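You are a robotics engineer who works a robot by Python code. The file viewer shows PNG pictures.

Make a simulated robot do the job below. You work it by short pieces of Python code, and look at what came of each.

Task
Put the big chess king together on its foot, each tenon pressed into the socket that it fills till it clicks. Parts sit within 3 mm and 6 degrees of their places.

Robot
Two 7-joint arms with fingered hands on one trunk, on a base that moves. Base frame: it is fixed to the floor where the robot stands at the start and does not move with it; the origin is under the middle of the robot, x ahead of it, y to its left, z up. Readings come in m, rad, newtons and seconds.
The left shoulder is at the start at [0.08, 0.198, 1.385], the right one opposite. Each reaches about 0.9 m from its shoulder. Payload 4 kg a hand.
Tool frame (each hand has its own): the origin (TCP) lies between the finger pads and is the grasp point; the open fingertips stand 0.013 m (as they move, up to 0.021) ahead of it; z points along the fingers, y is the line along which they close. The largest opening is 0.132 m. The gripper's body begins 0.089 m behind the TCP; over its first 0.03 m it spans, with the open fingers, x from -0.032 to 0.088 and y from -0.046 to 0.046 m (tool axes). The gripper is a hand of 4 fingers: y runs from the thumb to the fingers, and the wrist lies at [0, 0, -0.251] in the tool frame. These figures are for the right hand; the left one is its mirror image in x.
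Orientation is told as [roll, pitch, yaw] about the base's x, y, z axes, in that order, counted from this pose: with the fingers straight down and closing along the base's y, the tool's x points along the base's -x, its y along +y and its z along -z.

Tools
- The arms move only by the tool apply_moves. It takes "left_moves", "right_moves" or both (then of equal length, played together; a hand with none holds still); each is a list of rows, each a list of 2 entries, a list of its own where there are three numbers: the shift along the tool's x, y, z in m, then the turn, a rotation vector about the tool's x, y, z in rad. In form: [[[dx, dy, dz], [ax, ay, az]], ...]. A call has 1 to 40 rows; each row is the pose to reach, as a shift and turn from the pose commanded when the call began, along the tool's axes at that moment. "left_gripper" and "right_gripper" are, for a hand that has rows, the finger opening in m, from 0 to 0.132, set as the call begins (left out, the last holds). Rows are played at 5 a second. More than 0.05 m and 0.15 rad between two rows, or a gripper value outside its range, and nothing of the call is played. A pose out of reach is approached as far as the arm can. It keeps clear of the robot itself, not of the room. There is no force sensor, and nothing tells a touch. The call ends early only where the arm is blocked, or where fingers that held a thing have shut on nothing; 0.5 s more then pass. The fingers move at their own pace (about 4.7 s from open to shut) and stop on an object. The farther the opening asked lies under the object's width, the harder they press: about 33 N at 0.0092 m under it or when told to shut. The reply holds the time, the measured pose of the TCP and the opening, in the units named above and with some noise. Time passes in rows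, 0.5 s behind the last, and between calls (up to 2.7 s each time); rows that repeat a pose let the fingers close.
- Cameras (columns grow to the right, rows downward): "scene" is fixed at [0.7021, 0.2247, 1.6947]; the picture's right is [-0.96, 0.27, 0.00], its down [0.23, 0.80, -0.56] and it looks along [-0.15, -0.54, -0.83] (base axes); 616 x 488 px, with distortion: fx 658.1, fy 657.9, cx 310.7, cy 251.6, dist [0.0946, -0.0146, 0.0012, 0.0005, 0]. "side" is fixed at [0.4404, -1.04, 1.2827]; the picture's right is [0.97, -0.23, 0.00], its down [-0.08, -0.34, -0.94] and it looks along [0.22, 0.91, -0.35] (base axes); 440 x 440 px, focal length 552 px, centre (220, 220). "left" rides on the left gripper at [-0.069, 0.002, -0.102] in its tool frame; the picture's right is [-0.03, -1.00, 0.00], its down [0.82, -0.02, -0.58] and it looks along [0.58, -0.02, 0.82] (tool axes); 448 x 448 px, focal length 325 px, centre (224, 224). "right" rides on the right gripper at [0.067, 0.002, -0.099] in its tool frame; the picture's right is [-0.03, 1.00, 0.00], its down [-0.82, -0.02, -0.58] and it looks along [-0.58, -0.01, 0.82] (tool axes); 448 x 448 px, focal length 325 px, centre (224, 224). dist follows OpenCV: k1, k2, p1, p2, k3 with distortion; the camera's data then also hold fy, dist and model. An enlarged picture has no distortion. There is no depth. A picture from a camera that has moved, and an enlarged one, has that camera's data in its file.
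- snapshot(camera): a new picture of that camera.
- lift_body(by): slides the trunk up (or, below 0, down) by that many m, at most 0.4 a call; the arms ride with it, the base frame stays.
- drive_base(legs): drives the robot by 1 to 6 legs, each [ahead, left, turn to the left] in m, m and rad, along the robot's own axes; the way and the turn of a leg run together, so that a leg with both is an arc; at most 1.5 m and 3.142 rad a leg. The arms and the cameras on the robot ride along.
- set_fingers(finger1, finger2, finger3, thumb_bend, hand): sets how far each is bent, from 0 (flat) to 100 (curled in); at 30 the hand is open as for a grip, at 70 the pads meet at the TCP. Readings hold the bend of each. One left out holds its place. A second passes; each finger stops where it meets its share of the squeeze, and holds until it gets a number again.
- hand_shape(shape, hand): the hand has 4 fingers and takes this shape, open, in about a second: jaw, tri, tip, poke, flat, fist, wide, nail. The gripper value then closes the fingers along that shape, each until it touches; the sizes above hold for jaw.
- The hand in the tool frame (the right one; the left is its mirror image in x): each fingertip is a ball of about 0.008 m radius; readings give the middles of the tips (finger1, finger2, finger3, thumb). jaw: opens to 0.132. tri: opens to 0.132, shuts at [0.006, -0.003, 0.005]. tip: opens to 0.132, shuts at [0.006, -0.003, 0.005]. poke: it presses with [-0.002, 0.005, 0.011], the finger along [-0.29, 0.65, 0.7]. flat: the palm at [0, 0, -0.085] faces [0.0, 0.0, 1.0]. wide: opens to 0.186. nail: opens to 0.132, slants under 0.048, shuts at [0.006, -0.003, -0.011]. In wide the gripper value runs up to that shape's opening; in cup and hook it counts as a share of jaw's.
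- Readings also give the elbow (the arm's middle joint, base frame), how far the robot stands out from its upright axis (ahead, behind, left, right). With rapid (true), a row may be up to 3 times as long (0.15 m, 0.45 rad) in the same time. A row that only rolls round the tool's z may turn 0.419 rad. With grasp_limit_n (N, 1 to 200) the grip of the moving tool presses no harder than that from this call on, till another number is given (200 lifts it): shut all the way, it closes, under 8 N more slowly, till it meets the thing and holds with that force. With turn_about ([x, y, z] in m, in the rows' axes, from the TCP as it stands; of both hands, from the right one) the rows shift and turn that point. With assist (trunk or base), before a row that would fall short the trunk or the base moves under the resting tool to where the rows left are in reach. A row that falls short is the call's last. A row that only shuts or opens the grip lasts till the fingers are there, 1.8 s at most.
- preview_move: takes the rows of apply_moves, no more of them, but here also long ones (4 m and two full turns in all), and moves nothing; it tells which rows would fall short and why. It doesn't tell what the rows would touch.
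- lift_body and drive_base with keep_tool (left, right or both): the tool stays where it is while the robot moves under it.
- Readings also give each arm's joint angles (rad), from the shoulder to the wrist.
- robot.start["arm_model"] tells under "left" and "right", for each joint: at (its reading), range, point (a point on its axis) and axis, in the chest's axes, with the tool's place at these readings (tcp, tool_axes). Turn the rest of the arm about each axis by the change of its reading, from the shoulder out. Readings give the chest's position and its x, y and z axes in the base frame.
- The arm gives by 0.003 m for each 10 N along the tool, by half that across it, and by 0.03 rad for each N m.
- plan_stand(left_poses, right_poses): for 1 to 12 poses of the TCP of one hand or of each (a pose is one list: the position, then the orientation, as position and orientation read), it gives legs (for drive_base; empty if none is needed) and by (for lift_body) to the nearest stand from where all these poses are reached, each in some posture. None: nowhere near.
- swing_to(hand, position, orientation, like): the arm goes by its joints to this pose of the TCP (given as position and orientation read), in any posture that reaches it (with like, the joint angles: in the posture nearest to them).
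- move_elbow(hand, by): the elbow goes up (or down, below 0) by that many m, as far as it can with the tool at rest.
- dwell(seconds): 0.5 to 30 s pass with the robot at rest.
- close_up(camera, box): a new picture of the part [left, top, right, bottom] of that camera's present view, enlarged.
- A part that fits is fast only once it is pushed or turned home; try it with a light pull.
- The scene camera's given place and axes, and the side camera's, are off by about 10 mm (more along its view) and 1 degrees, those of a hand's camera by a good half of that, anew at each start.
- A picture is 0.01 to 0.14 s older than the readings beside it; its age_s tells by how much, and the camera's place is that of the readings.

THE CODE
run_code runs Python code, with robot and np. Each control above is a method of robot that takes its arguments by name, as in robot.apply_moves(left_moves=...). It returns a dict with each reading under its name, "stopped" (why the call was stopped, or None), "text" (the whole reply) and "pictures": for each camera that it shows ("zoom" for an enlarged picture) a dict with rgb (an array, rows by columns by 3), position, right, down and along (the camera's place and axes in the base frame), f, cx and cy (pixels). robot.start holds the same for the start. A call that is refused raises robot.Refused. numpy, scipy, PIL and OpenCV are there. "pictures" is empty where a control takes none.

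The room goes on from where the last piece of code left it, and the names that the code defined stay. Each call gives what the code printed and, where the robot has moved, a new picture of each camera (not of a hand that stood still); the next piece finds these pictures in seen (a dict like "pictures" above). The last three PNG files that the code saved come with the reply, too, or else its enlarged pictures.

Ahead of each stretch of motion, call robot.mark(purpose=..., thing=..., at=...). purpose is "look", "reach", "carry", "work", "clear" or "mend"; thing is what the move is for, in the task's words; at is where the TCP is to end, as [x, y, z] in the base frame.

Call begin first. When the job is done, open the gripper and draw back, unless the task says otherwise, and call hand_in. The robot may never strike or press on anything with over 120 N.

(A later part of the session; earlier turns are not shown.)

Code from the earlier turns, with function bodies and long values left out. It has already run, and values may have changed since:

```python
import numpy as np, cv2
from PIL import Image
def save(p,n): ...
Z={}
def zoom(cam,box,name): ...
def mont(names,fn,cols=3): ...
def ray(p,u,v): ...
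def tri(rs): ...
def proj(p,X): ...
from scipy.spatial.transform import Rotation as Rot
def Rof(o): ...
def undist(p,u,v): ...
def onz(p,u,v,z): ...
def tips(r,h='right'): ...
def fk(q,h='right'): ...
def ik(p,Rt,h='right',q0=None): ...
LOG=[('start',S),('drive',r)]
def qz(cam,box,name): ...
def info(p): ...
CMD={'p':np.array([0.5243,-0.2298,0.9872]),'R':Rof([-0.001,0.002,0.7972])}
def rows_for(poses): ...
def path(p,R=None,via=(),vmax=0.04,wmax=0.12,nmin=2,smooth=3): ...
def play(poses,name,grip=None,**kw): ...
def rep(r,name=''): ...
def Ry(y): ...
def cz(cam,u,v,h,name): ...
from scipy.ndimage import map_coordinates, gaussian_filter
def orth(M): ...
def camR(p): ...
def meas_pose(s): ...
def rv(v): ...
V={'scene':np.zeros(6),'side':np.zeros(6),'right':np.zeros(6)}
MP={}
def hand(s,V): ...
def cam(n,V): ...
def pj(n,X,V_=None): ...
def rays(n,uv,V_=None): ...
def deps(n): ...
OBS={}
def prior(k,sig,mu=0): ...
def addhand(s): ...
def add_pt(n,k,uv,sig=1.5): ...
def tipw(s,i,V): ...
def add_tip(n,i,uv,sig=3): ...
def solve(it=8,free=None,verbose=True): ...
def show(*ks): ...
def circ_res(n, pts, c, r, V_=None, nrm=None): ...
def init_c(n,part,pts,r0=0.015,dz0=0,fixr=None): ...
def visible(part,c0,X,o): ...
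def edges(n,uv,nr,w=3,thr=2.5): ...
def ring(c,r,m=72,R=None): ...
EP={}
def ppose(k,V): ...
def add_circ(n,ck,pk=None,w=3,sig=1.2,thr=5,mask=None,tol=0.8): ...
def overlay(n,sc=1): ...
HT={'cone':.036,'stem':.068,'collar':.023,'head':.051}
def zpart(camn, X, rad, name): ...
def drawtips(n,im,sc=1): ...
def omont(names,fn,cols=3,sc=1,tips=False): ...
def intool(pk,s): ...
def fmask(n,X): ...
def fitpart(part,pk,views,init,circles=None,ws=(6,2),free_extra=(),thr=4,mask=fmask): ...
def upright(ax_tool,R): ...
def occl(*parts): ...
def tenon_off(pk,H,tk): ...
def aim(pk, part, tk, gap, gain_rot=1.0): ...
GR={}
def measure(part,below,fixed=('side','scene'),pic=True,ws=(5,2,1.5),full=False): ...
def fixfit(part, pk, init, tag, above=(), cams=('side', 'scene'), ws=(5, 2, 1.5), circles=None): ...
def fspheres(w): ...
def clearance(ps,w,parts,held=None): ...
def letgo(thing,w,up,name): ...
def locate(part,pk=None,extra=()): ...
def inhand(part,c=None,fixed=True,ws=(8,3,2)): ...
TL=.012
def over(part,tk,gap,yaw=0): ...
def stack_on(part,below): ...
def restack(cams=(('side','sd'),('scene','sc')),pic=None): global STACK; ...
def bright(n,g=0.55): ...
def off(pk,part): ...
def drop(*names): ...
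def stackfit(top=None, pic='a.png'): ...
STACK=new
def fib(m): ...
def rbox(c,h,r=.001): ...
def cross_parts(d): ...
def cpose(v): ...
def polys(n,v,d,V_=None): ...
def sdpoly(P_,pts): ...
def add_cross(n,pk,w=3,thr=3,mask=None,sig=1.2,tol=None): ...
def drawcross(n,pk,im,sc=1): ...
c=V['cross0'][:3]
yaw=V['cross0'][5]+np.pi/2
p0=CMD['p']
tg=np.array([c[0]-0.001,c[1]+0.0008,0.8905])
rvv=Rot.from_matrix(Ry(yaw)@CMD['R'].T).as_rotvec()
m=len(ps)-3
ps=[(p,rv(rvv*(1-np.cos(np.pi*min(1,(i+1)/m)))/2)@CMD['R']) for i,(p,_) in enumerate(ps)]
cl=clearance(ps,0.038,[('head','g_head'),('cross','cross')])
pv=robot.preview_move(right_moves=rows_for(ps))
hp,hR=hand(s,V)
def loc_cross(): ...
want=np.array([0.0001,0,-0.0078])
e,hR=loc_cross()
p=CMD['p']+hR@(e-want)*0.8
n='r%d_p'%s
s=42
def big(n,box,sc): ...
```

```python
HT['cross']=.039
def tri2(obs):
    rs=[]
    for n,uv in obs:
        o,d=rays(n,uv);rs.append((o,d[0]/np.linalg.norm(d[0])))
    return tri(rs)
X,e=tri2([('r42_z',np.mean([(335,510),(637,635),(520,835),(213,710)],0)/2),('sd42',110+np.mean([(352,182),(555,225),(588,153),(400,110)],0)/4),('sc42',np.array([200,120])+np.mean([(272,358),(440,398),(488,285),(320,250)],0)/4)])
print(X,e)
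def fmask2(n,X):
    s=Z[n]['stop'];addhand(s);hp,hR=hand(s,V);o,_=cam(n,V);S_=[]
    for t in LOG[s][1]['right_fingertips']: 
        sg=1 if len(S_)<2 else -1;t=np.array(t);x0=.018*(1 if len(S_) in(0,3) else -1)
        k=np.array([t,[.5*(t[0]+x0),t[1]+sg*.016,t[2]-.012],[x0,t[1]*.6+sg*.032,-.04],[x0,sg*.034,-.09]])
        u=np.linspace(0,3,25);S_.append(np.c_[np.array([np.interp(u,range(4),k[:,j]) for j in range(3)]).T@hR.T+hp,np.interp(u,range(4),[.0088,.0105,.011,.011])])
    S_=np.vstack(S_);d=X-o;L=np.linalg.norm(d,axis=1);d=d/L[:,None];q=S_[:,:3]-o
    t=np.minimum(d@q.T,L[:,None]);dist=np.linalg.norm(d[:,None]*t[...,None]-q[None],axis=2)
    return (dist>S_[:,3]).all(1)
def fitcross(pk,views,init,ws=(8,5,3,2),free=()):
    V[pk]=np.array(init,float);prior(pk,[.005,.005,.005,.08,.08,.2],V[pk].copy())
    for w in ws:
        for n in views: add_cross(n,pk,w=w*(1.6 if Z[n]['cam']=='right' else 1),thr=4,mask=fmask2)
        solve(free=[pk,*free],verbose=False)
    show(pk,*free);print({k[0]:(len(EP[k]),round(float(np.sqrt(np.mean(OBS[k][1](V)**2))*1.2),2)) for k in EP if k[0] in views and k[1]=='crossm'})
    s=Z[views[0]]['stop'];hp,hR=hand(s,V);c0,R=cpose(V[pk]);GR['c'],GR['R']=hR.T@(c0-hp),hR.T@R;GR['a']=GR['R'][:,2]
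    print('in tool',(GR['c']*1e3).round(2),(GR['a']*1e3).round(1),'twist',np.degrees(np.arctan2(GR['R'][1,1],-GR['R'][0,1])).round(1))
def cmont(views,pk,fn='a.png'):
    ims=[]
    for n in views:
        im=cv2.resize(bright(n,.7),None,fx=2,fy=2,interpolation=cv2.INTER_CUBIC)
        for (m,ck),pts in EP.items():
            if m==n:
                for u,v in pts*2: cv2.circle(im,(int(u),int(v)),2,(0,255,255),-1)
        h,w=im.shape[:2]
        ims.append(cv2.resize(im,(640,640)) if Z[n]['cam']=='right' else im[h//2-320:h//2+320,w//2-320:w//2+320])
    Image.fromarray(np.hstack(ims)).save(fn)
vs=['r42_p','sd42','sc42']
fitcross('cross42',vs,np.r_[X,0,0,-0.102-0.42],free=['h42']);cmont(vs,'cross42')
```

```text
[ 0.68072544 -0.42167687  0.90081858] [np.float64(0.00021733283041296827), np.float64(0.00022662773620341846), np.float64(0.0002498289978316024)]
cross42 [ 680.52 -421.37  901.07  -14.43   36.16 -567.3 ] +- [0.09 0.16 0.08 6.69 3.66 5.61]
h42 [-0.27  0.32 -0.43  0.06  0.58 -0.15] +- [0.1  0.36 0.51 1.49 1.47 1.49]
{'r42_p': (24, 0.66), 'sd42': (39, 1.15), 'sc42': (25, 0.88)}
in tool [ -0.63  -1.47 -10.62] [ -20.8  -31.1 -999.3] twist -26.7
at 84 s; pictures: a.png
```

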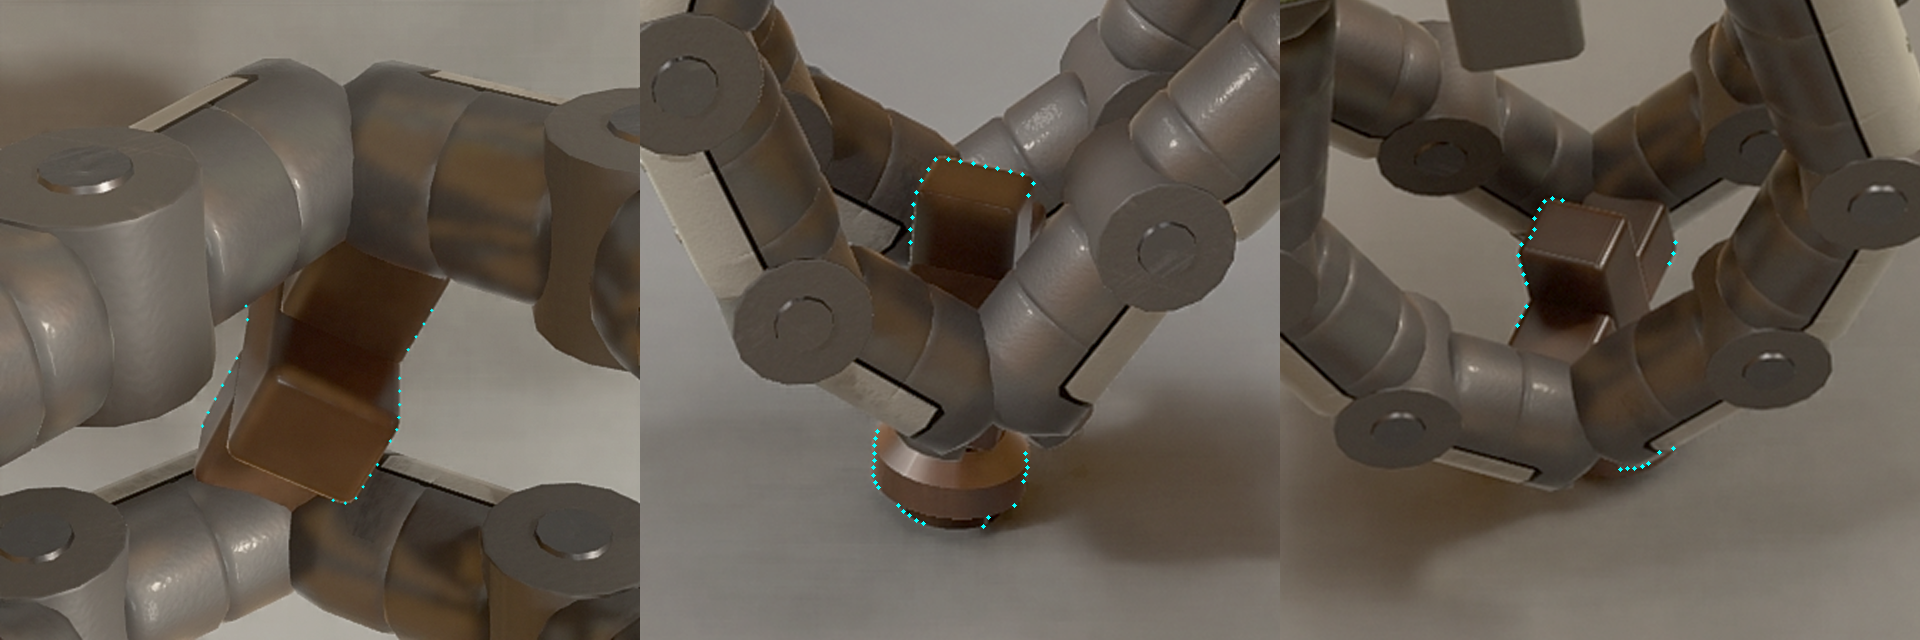

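```python
def cross_now(below=None,ws=(8,5,3,2),pic='a.png'):
    s=len(LOG)-1;addhand(s);hp,hR=hand(s,V);c=hp+hR@GR['c'];pk='cross%d'%s;vs=['r%d_p'%s,'sd%d'%s,'sc%d'%s]
    zpart('right',c-[0,0,.012],.024,vs[0]);MP[s]=meas_pose(s)
    if below:
        bp,bk=below[-1];zpart('right',V[bk][:3]-[0,0,.02],.045,'r%d_b'%s);V[pk]=np.r_[c,0,0,0]
        for w in (8,4,2):
            for b_,k_,cks,ab in ((bp,bk,['rim'],[]),(*below[-2],['rim','bot'],below[-1:]),(*below[0],['step'],below[1:])):
                for ck in cks: add_circ('r%d_b'%s,b_+'.'+ck,k_,w=w if ck!='bot' else 2,thr=2.5,mask=occl(('cross',pk),*ab))
            solve(free=['h%d'%s],verbose=False)
    hp,hR=hand(s,V);c=hp+hR@GR['c'];R=hR@GR['R'];ax=R[:,2];Rz=rv([-ax[1],ax[0],0]).T@R
    zpart('side',c-[0,0,.028],.03,vs[1]);zpart('scene',c-[0,0,.02],.03,vs[2])
    fitcross(pk,vs,np.r_[c,-ax[1],ax[0],np.arctan2(Rz[1,0],Rz[0,0])],ws=ws,free=['h%d'%s])
    if below:
        c0,R=ppose(pk,V);print('tenon end - socket mm',(off(pk,'cross')*1e3).round(2),'shoulder gap',round((c0[2]-.039-V[bk][2])*1e3,2),'| hand-cmd',((hand(s,V)[0]-CMD['p'])*1e3).round(2))
    if pic: cmont(vs,pk,pic)
    return pk
robot.mark(purpose='carry',thing='cross of the chess king',at=[0.611,-0.0575,1.086])
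g0=dict(GR)
r=play(path(CMD['p']+[0,0,0.006],nmin=3),'lift cross a')
pk=cross_now()
if np.linalg.norm(GR['c']-g0['c'])<0.0012 and np.linalg.norm(GR['a']-g0['a'])<0.05:
    r=play(path(CMD['p']+[0,0,0.03],vmax=0.014),'lift cross b')
    pk=cross_now()
```

```text
43 lift cross a t 84.8 stopped: None | cmd [ 0.6782 -0.4189  0.8966] pos [0.678, -0.4212, 0.8959] diff mm [-0.2 -2.3 -0.7] ori [0.002, -0.003, 1.47] w 0.0045
   tips [[0.0178, 0.0063, 0.0025], [-0.0187, 0.0012, 0.0006], [-0.0183, -0.0082, 0.0038], [0.0195, -0.0037, 0.0017]] bend [71.0, 73.0, 71.0, 70.0] q [0.915, -0.307, 1.241, 0.681, 2.496, 1.974, -0.665] chest [0.0719, -0.2933, 1.4004]
    ["right joints allow a turn about the tool's z of: [3.84, -2.443]"]
cross43 [ 680.3  -421.49  905.95    3.64   29.49 -569.21] +- [0.08 0.15 0.06 5.75 3.2  5.07]
h43 [ 0.68  0.27 -0.37  0.12  0.3  -0.02] +- [0.09 0.33 0.48 1.49 1.46 1.49]
{'r43_p': (26, 0.32), 'sd43': (51, 0.61), 'sc43': (31, 0.98)}
in tool [ -0.28  -1.45 -10.95] [  -2.   -27.5 -999.6] twist -26.8
44 lift cross b t 86.8 stopped: None | cmd [ 0.6782 -0.4189  0.9266] pos [0.6775, -0.42, 0.9271] diff mm [-0.7 -1.1  0.5] ori [0.002, -0.003, 1.47] w 0.0044
   tips [[0.0178, 0.0063, 0.0025], [-0.0182, 0.0006, 0.0014], [-0.0183, -0.0082, 0.0038], [0.0195, -0.0037, 0.0017]] bend [72.0, 74.0, 70.0, 70.0] q [0.913, -0.339, 1.33, 0.691, 2.442, 2.075, -0.717] chest [0.0719, -0.2933, 1.4004]
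    ["right joints allow a turn about the tool's z of: [4.014, -2.269]"]
cross44 [ 680.37 -421.    937.52   20.09   40.17 -584.02] +- [0.09 0.15 0.06 5.82 3.24 4.96]
h44 [ 0.62 -0.24 -1.11  0.31  0.78 -0.11] +- [0.09 0.33 0.48 1.49 1.46 1.49]
{'r44_p': (27, 0.64), 'sd44': (55, 0.54), 'sc44': (30, 0.5)}
in tool [  0.04  -1.81 -11.25] [  13.6  -38.7 -999.2] twist -27.6
at 87 s; pictures: scene, right, side, a.png
```

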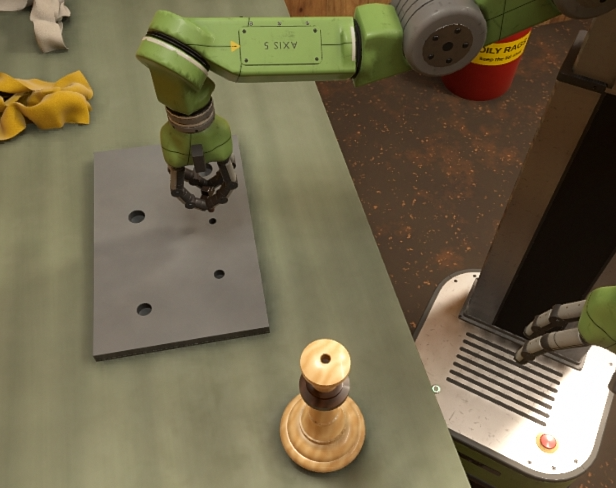

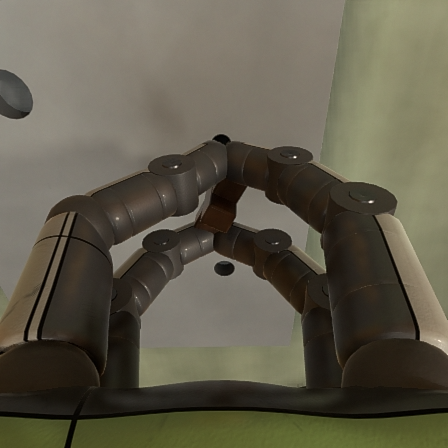

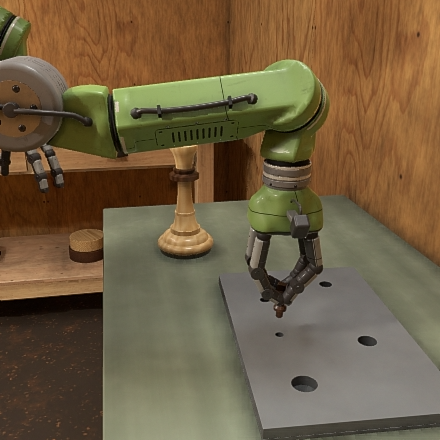

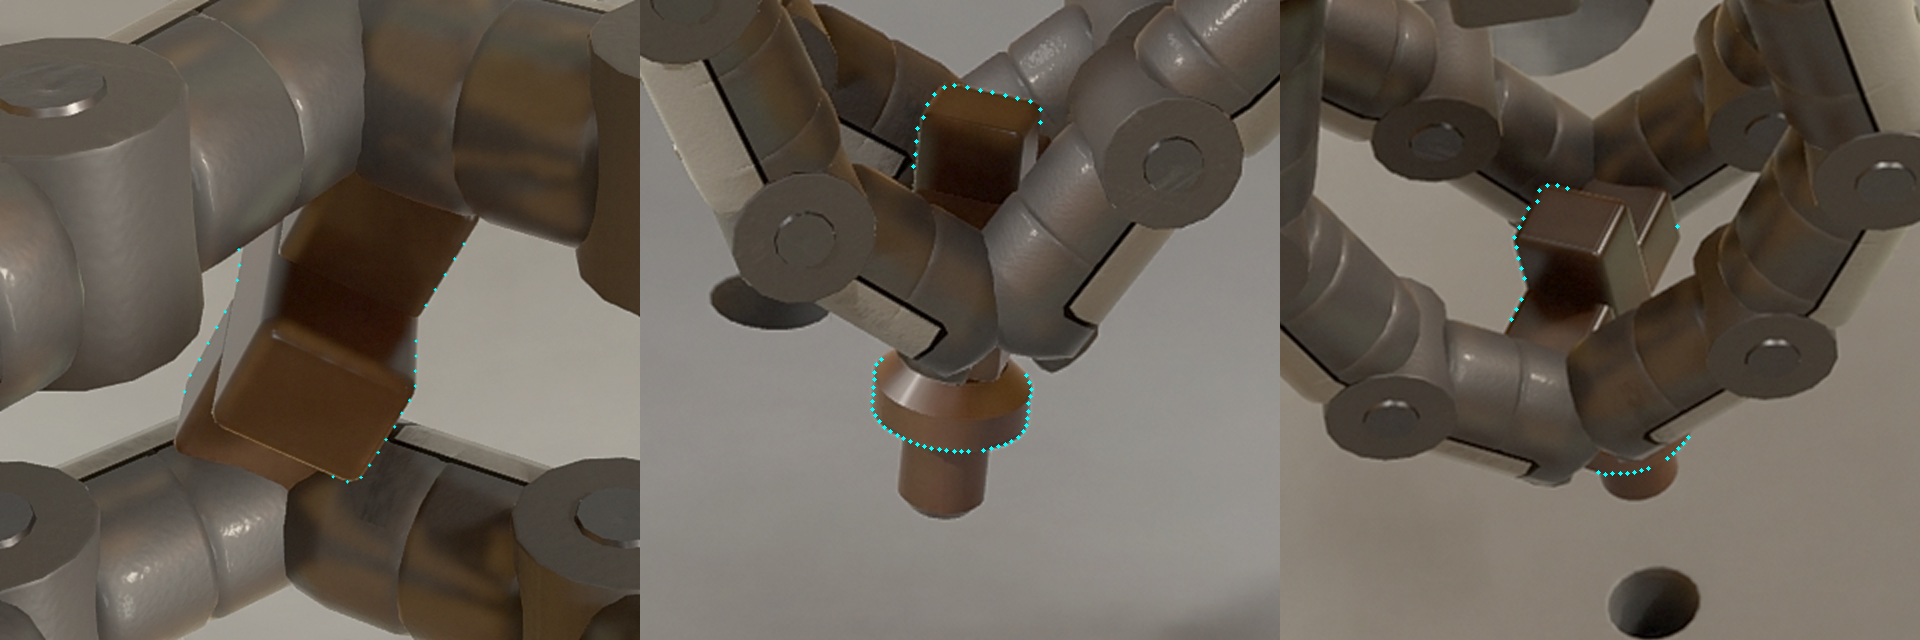

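```python
def cross_parts(d):
    t,a_,L,za,ha,zb,rb,z1,z2=d
    return [rbox([0,0,-zb/2],[t+.00015,a_,zb/2]),rbox([0,0,-za],[t-.00012,L,ha]),np.vstack([ring(np.array([0,0,-z1]),rb,32),ring(np.array([0,0,-z2]),rb,32),ring(np.array([0,0,-zb]),.0055,16)]),
            np.vstack([ring(np.array([0,0,-z2]),.005,32),ring(np.array([0,0,-z2-.0108]),.005,32),ring(np.array([0,0,-z2-.0116]),.0042,32)])]
def add_cross(n,pk,w=3,thr=3,mask=None,sig=1.2):
    if Z[n]['cam']=='right':addhand(Z[n]['stop'])
    PL=polys(n,V[pk],V['cdim']);U=[];N=[];XX=[];I=[]
    for i,(P_,X) in enumerate(PL):
        Pc=np.vstack([P_,P_[:1]]);Xc=np.vstack([X,X[:1]]);L=np.r_[0,np.cumsum(np.linalg.norm(np.diff(Pc,axis=0),axis=1))];t=np.linspace(0,L[-1],60,endpoint=False)
        u=np.c_[[np.interp(t,L,Pc[:,k]) for k in range(2)]].T;x=np.c_[[np.interp(t,L,Xc[:,k]) for k in range(3)]].T
        e=np.diff(Pc,axis=0)[np.searchsorted(L,t,'right')-1];nr=np.c_[e[:,1],-e[:,0]];nr/=np.linalg.norm(nr,axis=1)[:,None]
        ok=np.ones(len(t),bool)
        for j,(Q,_) in enumerate(PL):
            if j!=i: ok&=sdpoly(Q,u)>2.5
        U.append(u[ok]);N.append(nr[ok]);XX.append(x[ok]);I+=[i]*ok.sum()
    U,N,XX,I=np.vstack(U),np.vstack(N),np.vstack(XX),np.array(I)
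    e,ok=edges(n,U,N,w,thr)
    if mask is not None: ok&=mask(n,XX)
    if V[pk][2]>1.05: ok&=XX[:,2]>1.0585
    if ok.sum()<6: OBS.pop((n,'crossm'),None);EP.pop((n,'crossm'),None);return
    pts,I=e[ok],I[ok];EP[(n,'crossm')]=pts
    def f(V):
        PL=polys(n,V[pk],V['cdim'],V);return np.concatenate([sdpoly(PL[i][0],pts[I==i]) for i in range(4)])/sig
    OBS[(n,'crossm')]=(deps(n)+[pk,'cdim'],f)
pk=cross_now(ws=(4,2),pic=None)
V['headS']=V[STACK[-1][1]]+[0,0,.0511];V['hchk']=V['headS'].copy()
zpart('scene',V['headS'],.05,'sc44_head')
for w in (5,2):
    for ck in('rim','in'): add_circ('sc44_head','head.'+ck,'hchk',w=w,thr=3)
    prior('hchk',[.01,.01,.00005],V['headS'].copy());solve(free=['hchk'],verbose=False)
print('head moved',(V['hchk']-V['headS'])*1e3)
dd=V['hchk']-V['headS'];new=[]
for part,k in STACK: V[part+'F']=V[k]+dd;new.append((part,part+'F'))
STACK=new+[('head','hchk')]
BIAS=np.array([0.0005,-0.0022,0.001])
p,Rg=over('cross',STACK[-1][1],.005,yaw=1.468);p0=CMD['p']
ps=path(p,Rg,via=[p0+[0.0,0.1,0.13],p+[0.012,-0.03,0.045]],vmax=0.044)
cl=clearance(ps,0.0,[STACK[-1]],held='cross')
pv=robot.preview_move(right_moves=rows_for(ps));print(pv['text'])
assert min(min(v) for v in cl.values())>=2 and pv['text'].startswith('every row')
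r=play(ps,'cross over')
pk=cross_now(STACK,ws=(12,8,5,3,2))
```

```text
cross44 [ 680.46 -420.88  937.61   13.71   45.56 -596.57] +- [0.08 0.15 0.05 3.82 2.17 4.93]
h44 [ 0.58 -0.73 -0.02  0.06 -0.09  0.04] +- [0.09 0.32 0.46 1.49 1.45 1.5 ]
{'r44_p': (28, 0.64), 'sd44': (76, 0.51), 'sc44': (40, 0.38)}
in tool [ -0.57  -1.88 -10.24] [   6.8  -44.3 -999. ] twist -28.4
head moved [-0.00683671 -0.05879641  0.00251788]
head [302, 294, 282, 266, 246, 221, 194, 163, 130, 102, 75, 50, 38, 29, 15, 7, 4]
every row is in reach
right fingertips at the last pose, as now bent (base frame): [[0.602, -0.075, 1.1], [0.61, -0.04, 1.102], [0.619, -0.041, 1.099], [0.611, -0.077, 1.101]]
45 cross over t 90.7 stopped: None | cmd [ 0.6091 -0.0559  1.1023] pos [0.6083, -0.0569, 1.1017] diff mm [-0.8 -1.  -0.6] ori [-0.041, 0.007, 1.468] w 0.0037
   tips [[0.0178, 0.0063, 0.0025], [-0.019, -0.0004, 0.0012], [-0.0181, -0.0092, 0.005], [0.0195, -0.0037, 0.0017]] bend [72.0, 74.0, 70.0, 70.0] q [0.028, -0.012, 1.457, 0.592, 1.948, 2.705, -0.3] chest [0.073, -0.2917, 1.4028]
    ["right joints allow a turn about the tool's z of: [3.316, -2.793]"]
cross45 [ 611.35  -57.28 1112.89  -12.3    45.64 -642.33] +- [0.07 0.13 0.07 8.54 2.72 3.73]
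h45 [-0.1  -0.37  0.49 -0.18 -1.05  0.08] +- [0.05 0.11 0.28 0.86 0.53 1.48]
{'r45_p': (24, 0.89), 'sd45': (81, 0.6), 'sc45': (22, 0.4)}
in tool [ -0.37  -2.95 -10.36] [  -9.6  -85.7 -996.3] twist -30.8
tenon end - socket mm [-2.09 -0.33  4.31] shoulder gap 16.25 | hand-cmd [-0.33 -1.59  0.1 ]
at 91 s; pictures: scene, right, side, a.png
```

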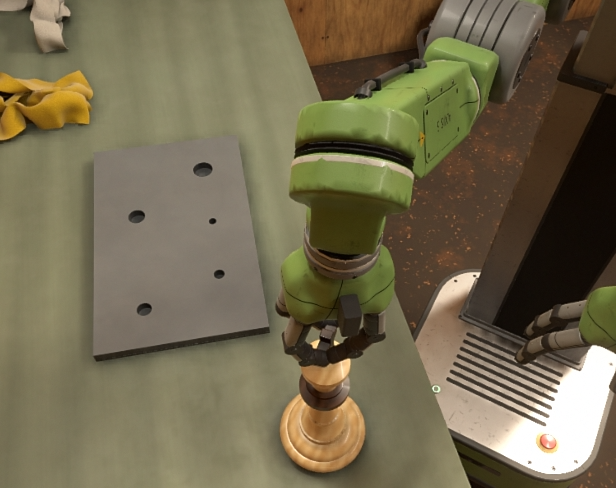

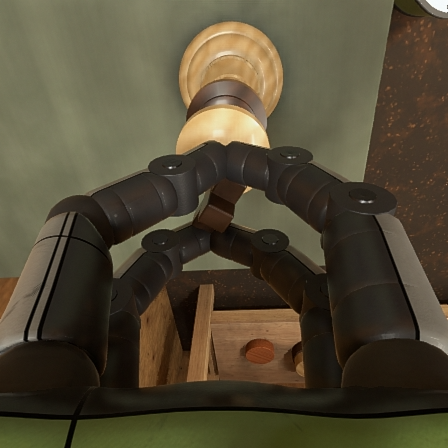

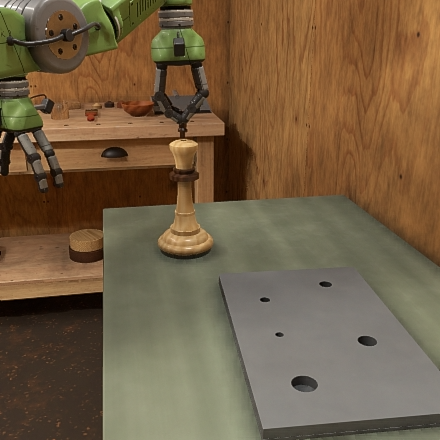

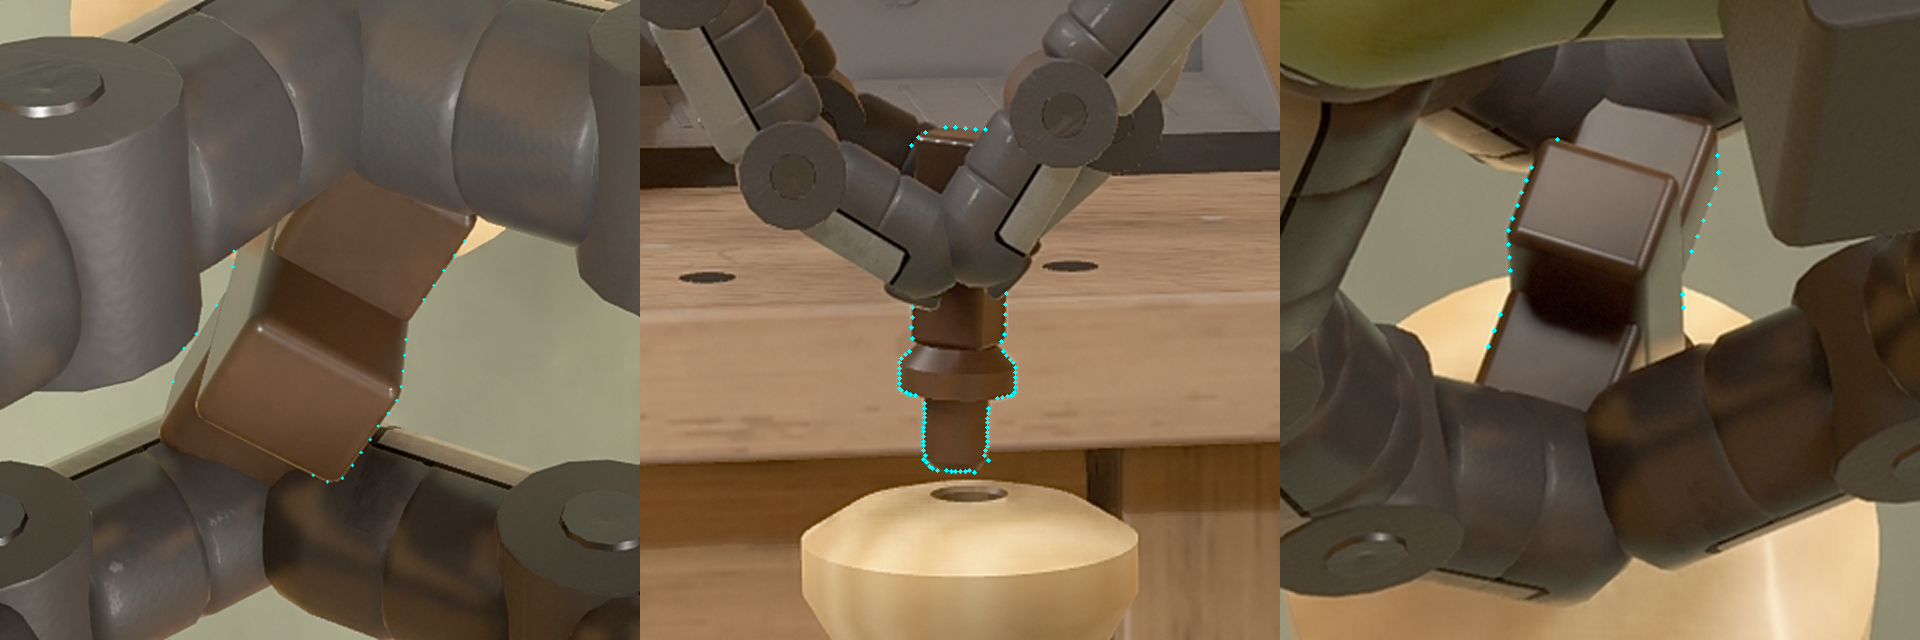

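```python
V['crossP']=V[pk].copy();V['crossP'][3]=-0.009;V['crossP'][4]+=0.014;V['crossP'][0]+=0.0003
p,R=aim('crossP','cross',STACK[-1][1],0.0008)
p[0]-=0.0003
ps=path(p,R,nmin=3);pv=robot.preview_move(right_moves=rows_for(ps+[(p-[0,0,.02],R)]));print(pv['text']);assert pv['text'].startswith('every row')
r=play(ps,'cross mouth')
pk=cross_now(STACK,ws=(8,5,3,2),pic='b.png');o=off(pk,'cross')
if np.hypot(*o[:2])<0.0014:
    p0=CMD['p']-np.r_[o[:2]*0.7,0]+[0.0002,0,0];D=o[2]+TL
    robot.mark(purpose='work',thing='tenon of the cross into the head',at=(p0-[0,0,D]).tolist())
    r=play([(p0-[0,0,D*t],R) for t in (0.05,0.18,0.38,0.6,0.82,1)],'cross in')
    pk=cross_now(STACK,ws=(10,6,3,2))
```

```text
every row is in reach
right fingertips at the last pose, as now bent (base frame): [[0.602, -0.075, 1.075], [0.611, -0.04, 1.078], [0.62, -0.041, 1.075], [0.611, -0.077, 1.077]]
46 cross mouth t 91.7 stopped: None | cmd [ 0.6089 -0.0561  1.0987] pos [0.6072, -0.0565, 1.1006] diff mm [-1.7 -0.4  1.9] ori [-0.101, -0.011, 1.469] w 0.0037
   tips [[0.0178, 0.0063, 0.0025], [-0.019, -0.0004, 0.0012], [-0.0181, -0.0092, 0.005], [0.0195, -0.0037, 0.0017]] bend [72.0, 74.0, 70.0, 70.0] q [0.009, -0.087, 1.475, 0.661, 1.995, 2.606, -0.211] chest [0.0715, -0.2922, 1.4053]
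    ["right joints allow a turn about the tool's z of: [3.316, -2.967]"]
cross46 [ 610.18  -57.65 1111.09  -34.25   -7.17 -622.71] +- [0.09 0.15 0.07 9.   2.96 3.92]
h46 [ 0.65 -0.84 -0.09  4.48 -2.17  0.79] +- [0.06 0.12 0.29 1.26 0.66 1.49]
{'r46_p': (26, 1.09), 'sd46': (83, 0.74), 'sc46': (17, 1.32)}
in tool [ -0.46  -3.01 -10.74] [ -49.3  -91.5 -994.6] twist -29.6
tenon end - socket mm [-0.57 -1.82  2.48] shoulder gap 14.45 | hand-cmd [-0.66 -1.67  1.37]
at 92 s; pictures: scene, right, side, b.png
```

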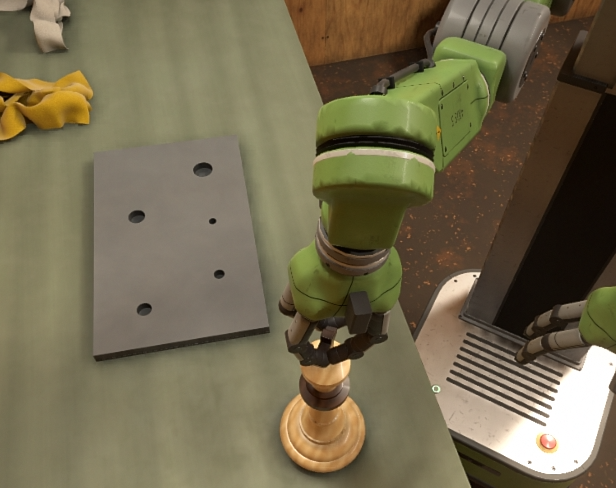

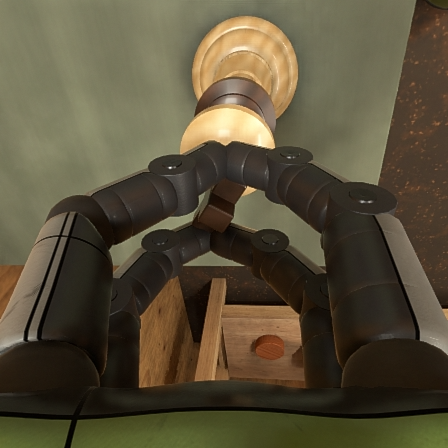

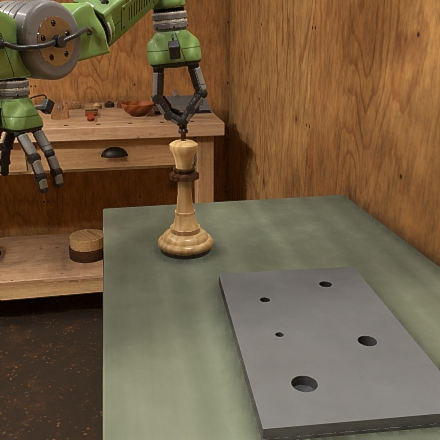

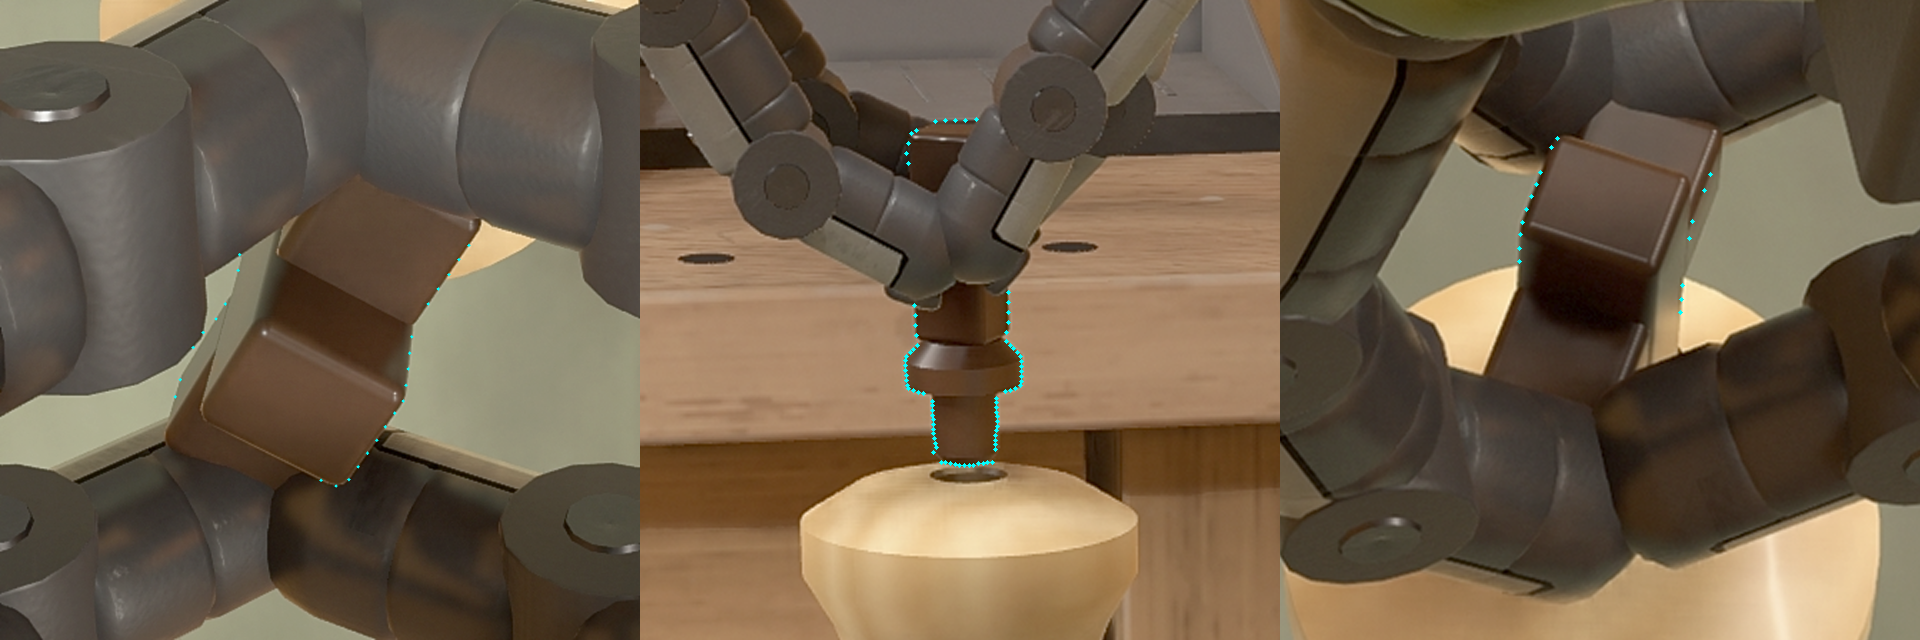

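```python
print({n:Z[n]['age_s'] for n in('r46_p','r46_b','sd46','sc46')},Z['r46_p']['position'])
hp,hR=hand(45,V);c0,R_=cpose(V['cross45']);GR['c'],GR['R']=hR.T@(c0-hp),hR.T@R_
V['h46']*=0
pk=cross_now(STACK,ws=(4,3,2,1.5),pic='b.png')
print({n:Z[n]['age_s'] for n in('r46_p','r46_b','sd46','sc46')},Z['r46_p']['position'])
omont(['r45_b','r46_b'],'a.png',sc=2)
def norm_view(n,f=3600,cx=450,cy=700):
    p=Z[n];k=f/p['f'];M=np.array([[k,0,cx-k*(p['cx']-.5)],[0,k,cy-k*(p['cy']-.5)]]);return cv2.warpAffine(bright(n),M,(900,900),flags=cv2.INTER_CUBIC)
def edgeim(im):
    g=gaussian_filter(im.astype(float),(1.5,1.5,0));m=np.sqrt((np.gradient(g,axis=0)**2+np.gradient(g,axis=1)**2).sum(2));return np.clip(m*35,0,255)
Image.fromarray(np.stack([edgeim(norm_view(n)) for n in('r44_p','r45_p','r46_p')],-1).astype(np.uint8)).save('c.png')
```

```text
{'r46_p': 0.015, 'r46_b': 0.015, 'sd46': 0.022, 'sc46': 0.023} [ 0.5893 -0.1239  1.1973]
cross46 [ 610.16  -57.26 1108.48  -22.84  -10.86 -629.41] +- [0.1  0.17 0.12 9.52 3.41 4.01]
h46 [ 0.69 -0.27 -2.69  6.28 -8.85  0.26] +- [0.06 0.15 0.37 1.34 0.68 1.49]
{'r46_p': (25, 0.91), 'sd46': (46, 0.78), 'sc46': (19, 0.45)}
in tool [ -0.31  -3.04 -10.71] [ -40.1  -95.4 -994.6] twist -30.0
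tenon end - socket mm [-0.4  -0.84 -0.14] shoulder gap 11.84 | hand-cmd [-0.62 -1.1  -1.22]
{'r46_p': 0.015, 'r46_b': 0.015, 'sd46': 0.022, 'sc46': 0.023} [ 0.5893 -0.1239  1.1973]
at 92 s; pictures: b.png, a.png, c.png
```

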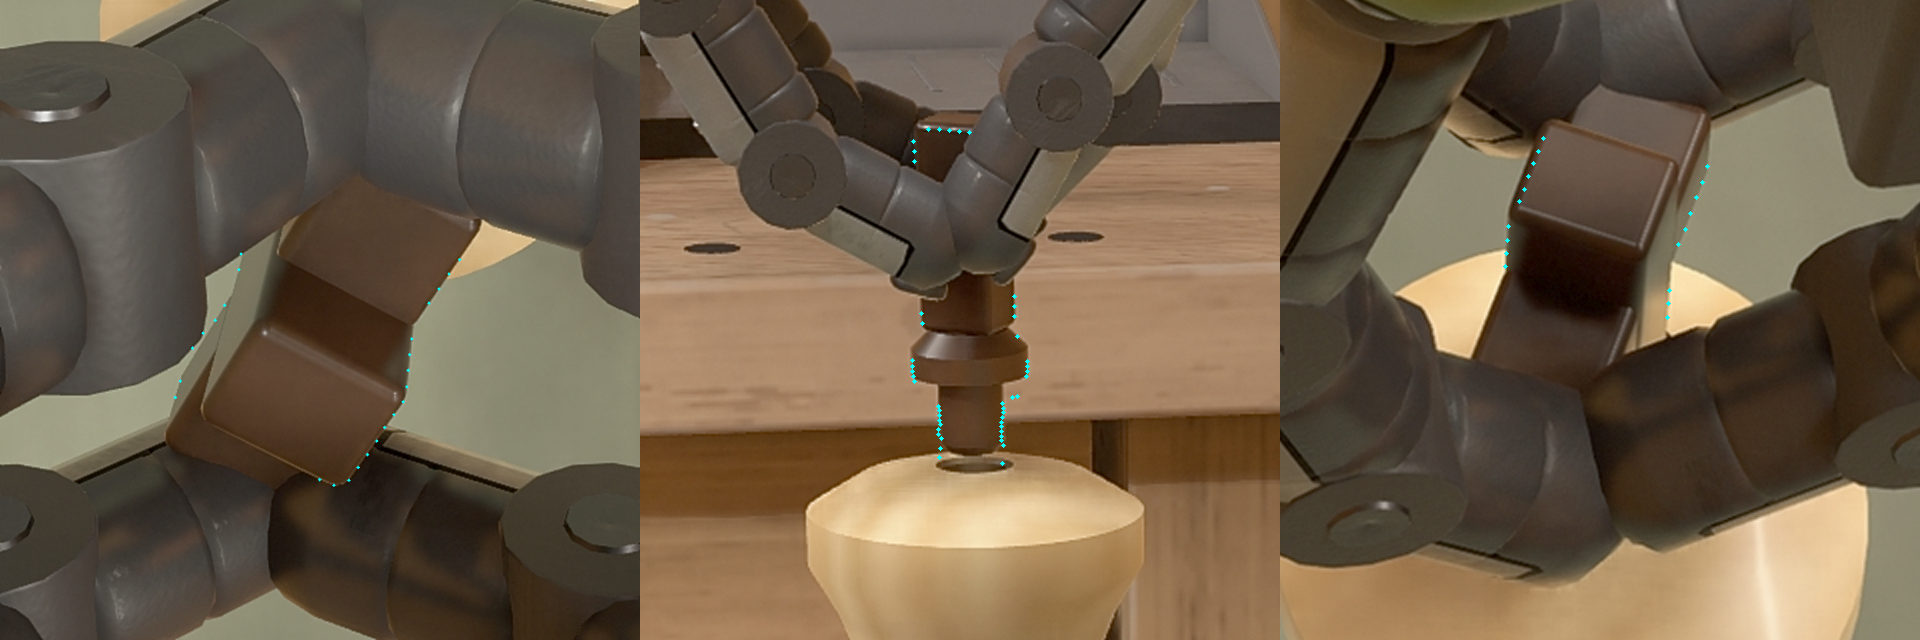

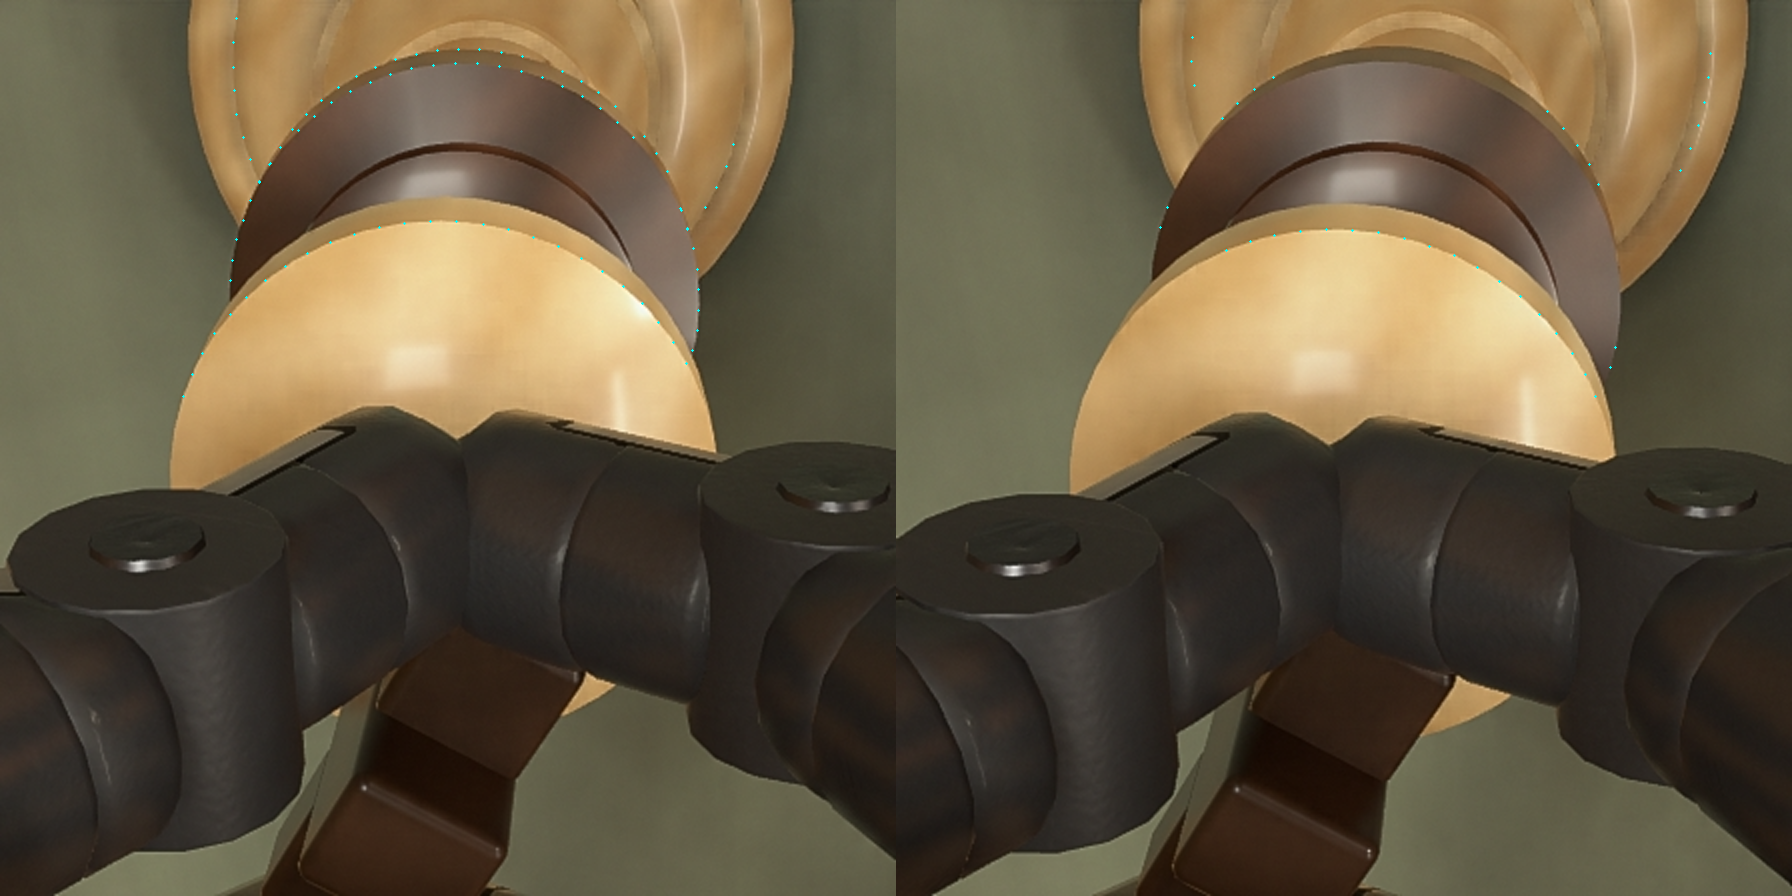

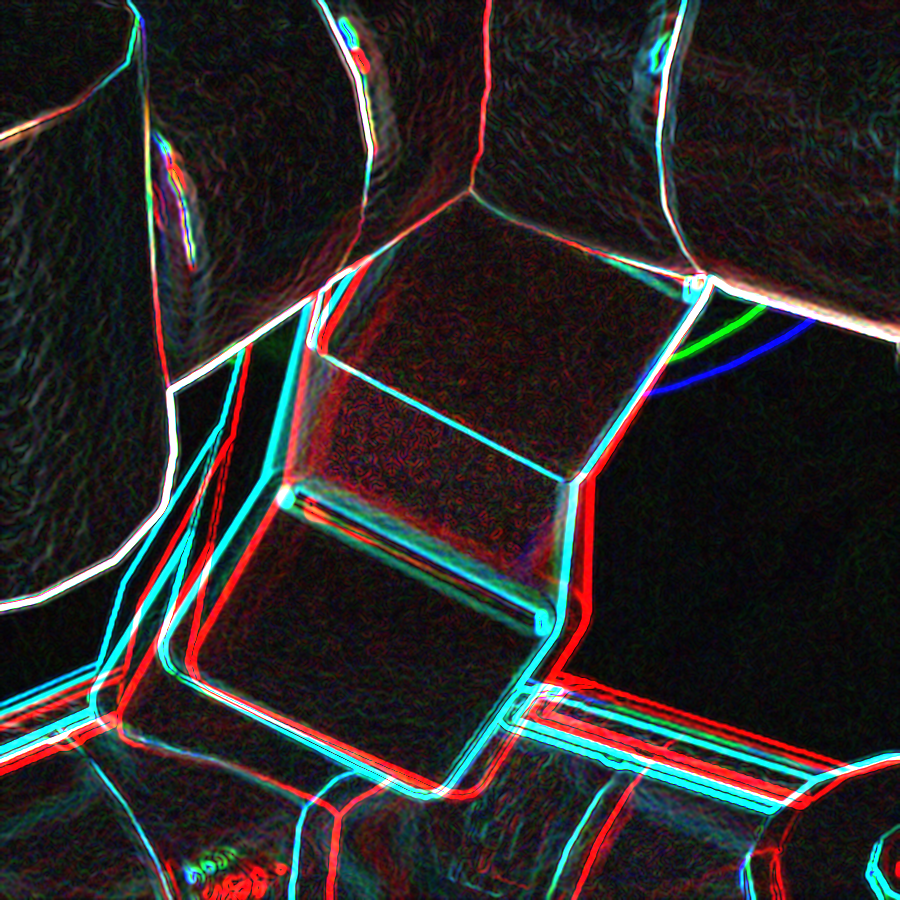

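```python
drop('r46_b');V['h46']=np.array([0.0006,-0.0003,0,0,0,0.])
for w in (5,2):
    add_circ('r46_b','head.rim','hchk',w=w,thr=2.5,mask=fmask);solve(free=['h46'],verbose=False)
for w in (2.5,2,1.5):
    for ck in('rim','bot'): add_circ('r46_b','collar.'+ck,'collarF',w=w,thr=2.5,mask=occl(STACK[-1]))
    add_circ('r46_b','head.rim','hchk',w=w,thr=2.5,mask=fmask);add_circ('r46_b','foot.step','footF',w=4,thr=2.5,mask=occl(*STACK[1:]));solve(free=['h46'],verbose=False)
show('h46')
def rel(s,V):
    hp,hR=hand(s,V);c0,R=cpose(V['cross%d'%s]);return hR.T@(c0-hp),hR.T@R
def tie(a_,b_):
    def f(V):
        c1,R1=rel(a_,V);c2,R2=rel(b_,V);return np.r_[(c1-c2)/5e-5,Rot.from_matrix(R1@R2.T).as_rotvec()/.002]
    OBS['tie%d_%d'%(a_,b_)]=(['h%d'%a_,'h%d'%b_,'cross%d'%a_,'cross%d'%b_],f)
def add_junction(n,pk):
    t,a_,L,za,ha=V['cdim'][:5];c0,R=cpose(V[pk]);o,_=cam(n,V);sg=np.sign((o-c0)@R[:,1])
    def line(V): 
        t,a_,L,za,ha=V['cdim'][:5];c0,R=cpose(V[pk]);return pj(n,np.array([[-.004,sg*a_,-za+ha],[.004,sg*a_,-za+ha]])@R.T+c0,V)
    A,B=line(V);nr=np.array([(B-A)[1],-(B-A)[0]]);nr/=np.linalg.norm(nr)
    e,ok=edges(n,A+np.linspace(0,1,12)[:,None]*(B-A),np.tile(nr,(12,1)),5,4);pts=e[ok];EP[(n,'junc')]=pts
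    def f(V):
        A,B=line(V);nr=np.array([(B-A)[1],-(B-A)[0]]);nr/=np.linalg.norm(nr);return (pts-A)@nr/1.2
    if len(pts)>3: OBS[(n,'junc')]=(deps(n)+[pk,'cdim'],f)
tie(45,46)
hp,hR=hand(46,V);c1,R1=rel(45,V);R_=hR@R1;ax=R_[:,2];Rz=rv([-ax[1],ax[0],0]).T@R_
V['cross46']=np.r_[hp+hR@c1,-ax[1],ax[0],np.arctan2(Rz[1,0],Rz[0,0])]
fr=['h44','h45','h46','cross44','cross45','cross46','cdim','cross0','h40','h41','h23']
drop('r42_p','sd42','sc42','r43_p','sd43','sc43')
for w in (4,2.5,1.5):
    for s in (44,45,46):
        for n in('r%d_p'%s,'sd%d'%s,'sc%d'%s): add_cross(n,'cross%d'%s,w=w if s==46 else 1.5,thr=4,mask=fmask2)
    for s in (45,46): add_junction('r%d_p'%s,'cross%d'%s)
    solve(free=fr,it=4)
show('h45','h46','cross44','cross45','cross46','cdim')
for s in(44,45,46): print(s,rel(s,V)[0]*1e3,rel(s,V)[1][:,2]*1e3)
print({k:(len(EP[k]),round(float(np.sqrt(np.mean(OBS[k][1](V)**2))*1.2),2)) for k in EP if k in OBS and Z[k[0]]['stop']>=45})
print(off('cross45','cross')*1e3,off('cross46','cross')*1e3,(hand(46,V)[0]-CMD['p'])*1e3)
cmont(['r46_p','sd46','sc46'],'cross46','a.png');omont(['r46_b'],'b.png',sc=2)
```

```text
h46 [ 0.77 -0.31 -2.31 -0.19 -1.05  0.89] +- [0.04 0.1  0.19 0.84 0.48 1.42]
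chi2 330.3 n 1413 par 69
chi2 256.7 n 1411 par 69
chi2 197.3 n 1404 par 69
h45 [-0.07 -0.37  0.49 -0.2  -0.84 -0.29] +- [0.05 0.09 0.22 0.79 0.51 1.47]
h46 [ 0.87 -0.43 -1.5  -0.61  0.31 -0.2 ] +- [0.06 0.09 0.24 0.81 0.58 1.47]
cross44 [ 680.44 -420.9   937.57   14.18   45.43 -593.01] +- [0.08 0.15 0.07 3.82 2.18 4.97]
cross45 [ 611.36  -57.26 1112.82  -16.1    47.7  -636.51] +- [0.06 0.1  0.08 6.07 2.13 3.01]
cross46 [ 610.39  -57.27 1109.22   -4.55  -11.22 -635.71] +- [0.07 0.12 0.14 6.12 2.23 2.98]
cdim [ 5.82  4.93 14.94 13.94  4.96 31.85  9.   34.93 38.96] +- [0.01 0.03 0.03 0.05 0.04 0.31 0.02 0.1  0.06]
44 [ -0.45168397  -1.92105068 -10.51903191] [   7.30697561  -44.26401444 -998.99314569]
45 [ -0.3826057   -2.92644289 -10.29387732] [ -13.56766517  -87.0905956  -996.10799948]
46 [ -0.37082414  -2.9338121  -10.28306994] [ -14.07251728  -88.58791732 -995.96894789]
{('r45_b', 'head.rim'): (26, 0.2), ('r45_b', 'collar.rim'): (33, 0.16), ('r45_b', 'collar.bot'): (25, 0.3), ('r45_b', 'foot.step'): (11, 0.21), ('r45_p', 'crossm'): (25, 0.72), ('sd45', 'crossm'): (84, 0.52), ('sc45', 'crossm'): (24, 0.44), ('r46_p', 'crossm'): (26, 0.72), ('sd46', 'crossm'): (48, 0.92), ('sc46', 'crossm'): (19, 0.94), ('r46_b', 'head.rim'): (26, 0.42), ('r46_b', 'collar.rim'): (34, 0.42), ('r46_b', 'collar.bot'): (30, 0.3), ('r46_b', 'foot.step'): (8, 0.49), ('r45_p', 'junc'): (12, 0.28), ('r46_p', 'junc'): (12, 0.12)}
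[-2.18559258 -0.50259344  4.24649498] [-0.15507885  0.07798909  0.57820244] [-0.44388606 -1.25605809 -0.03671362]
at 92 s; pictures: a.png, b.png
```

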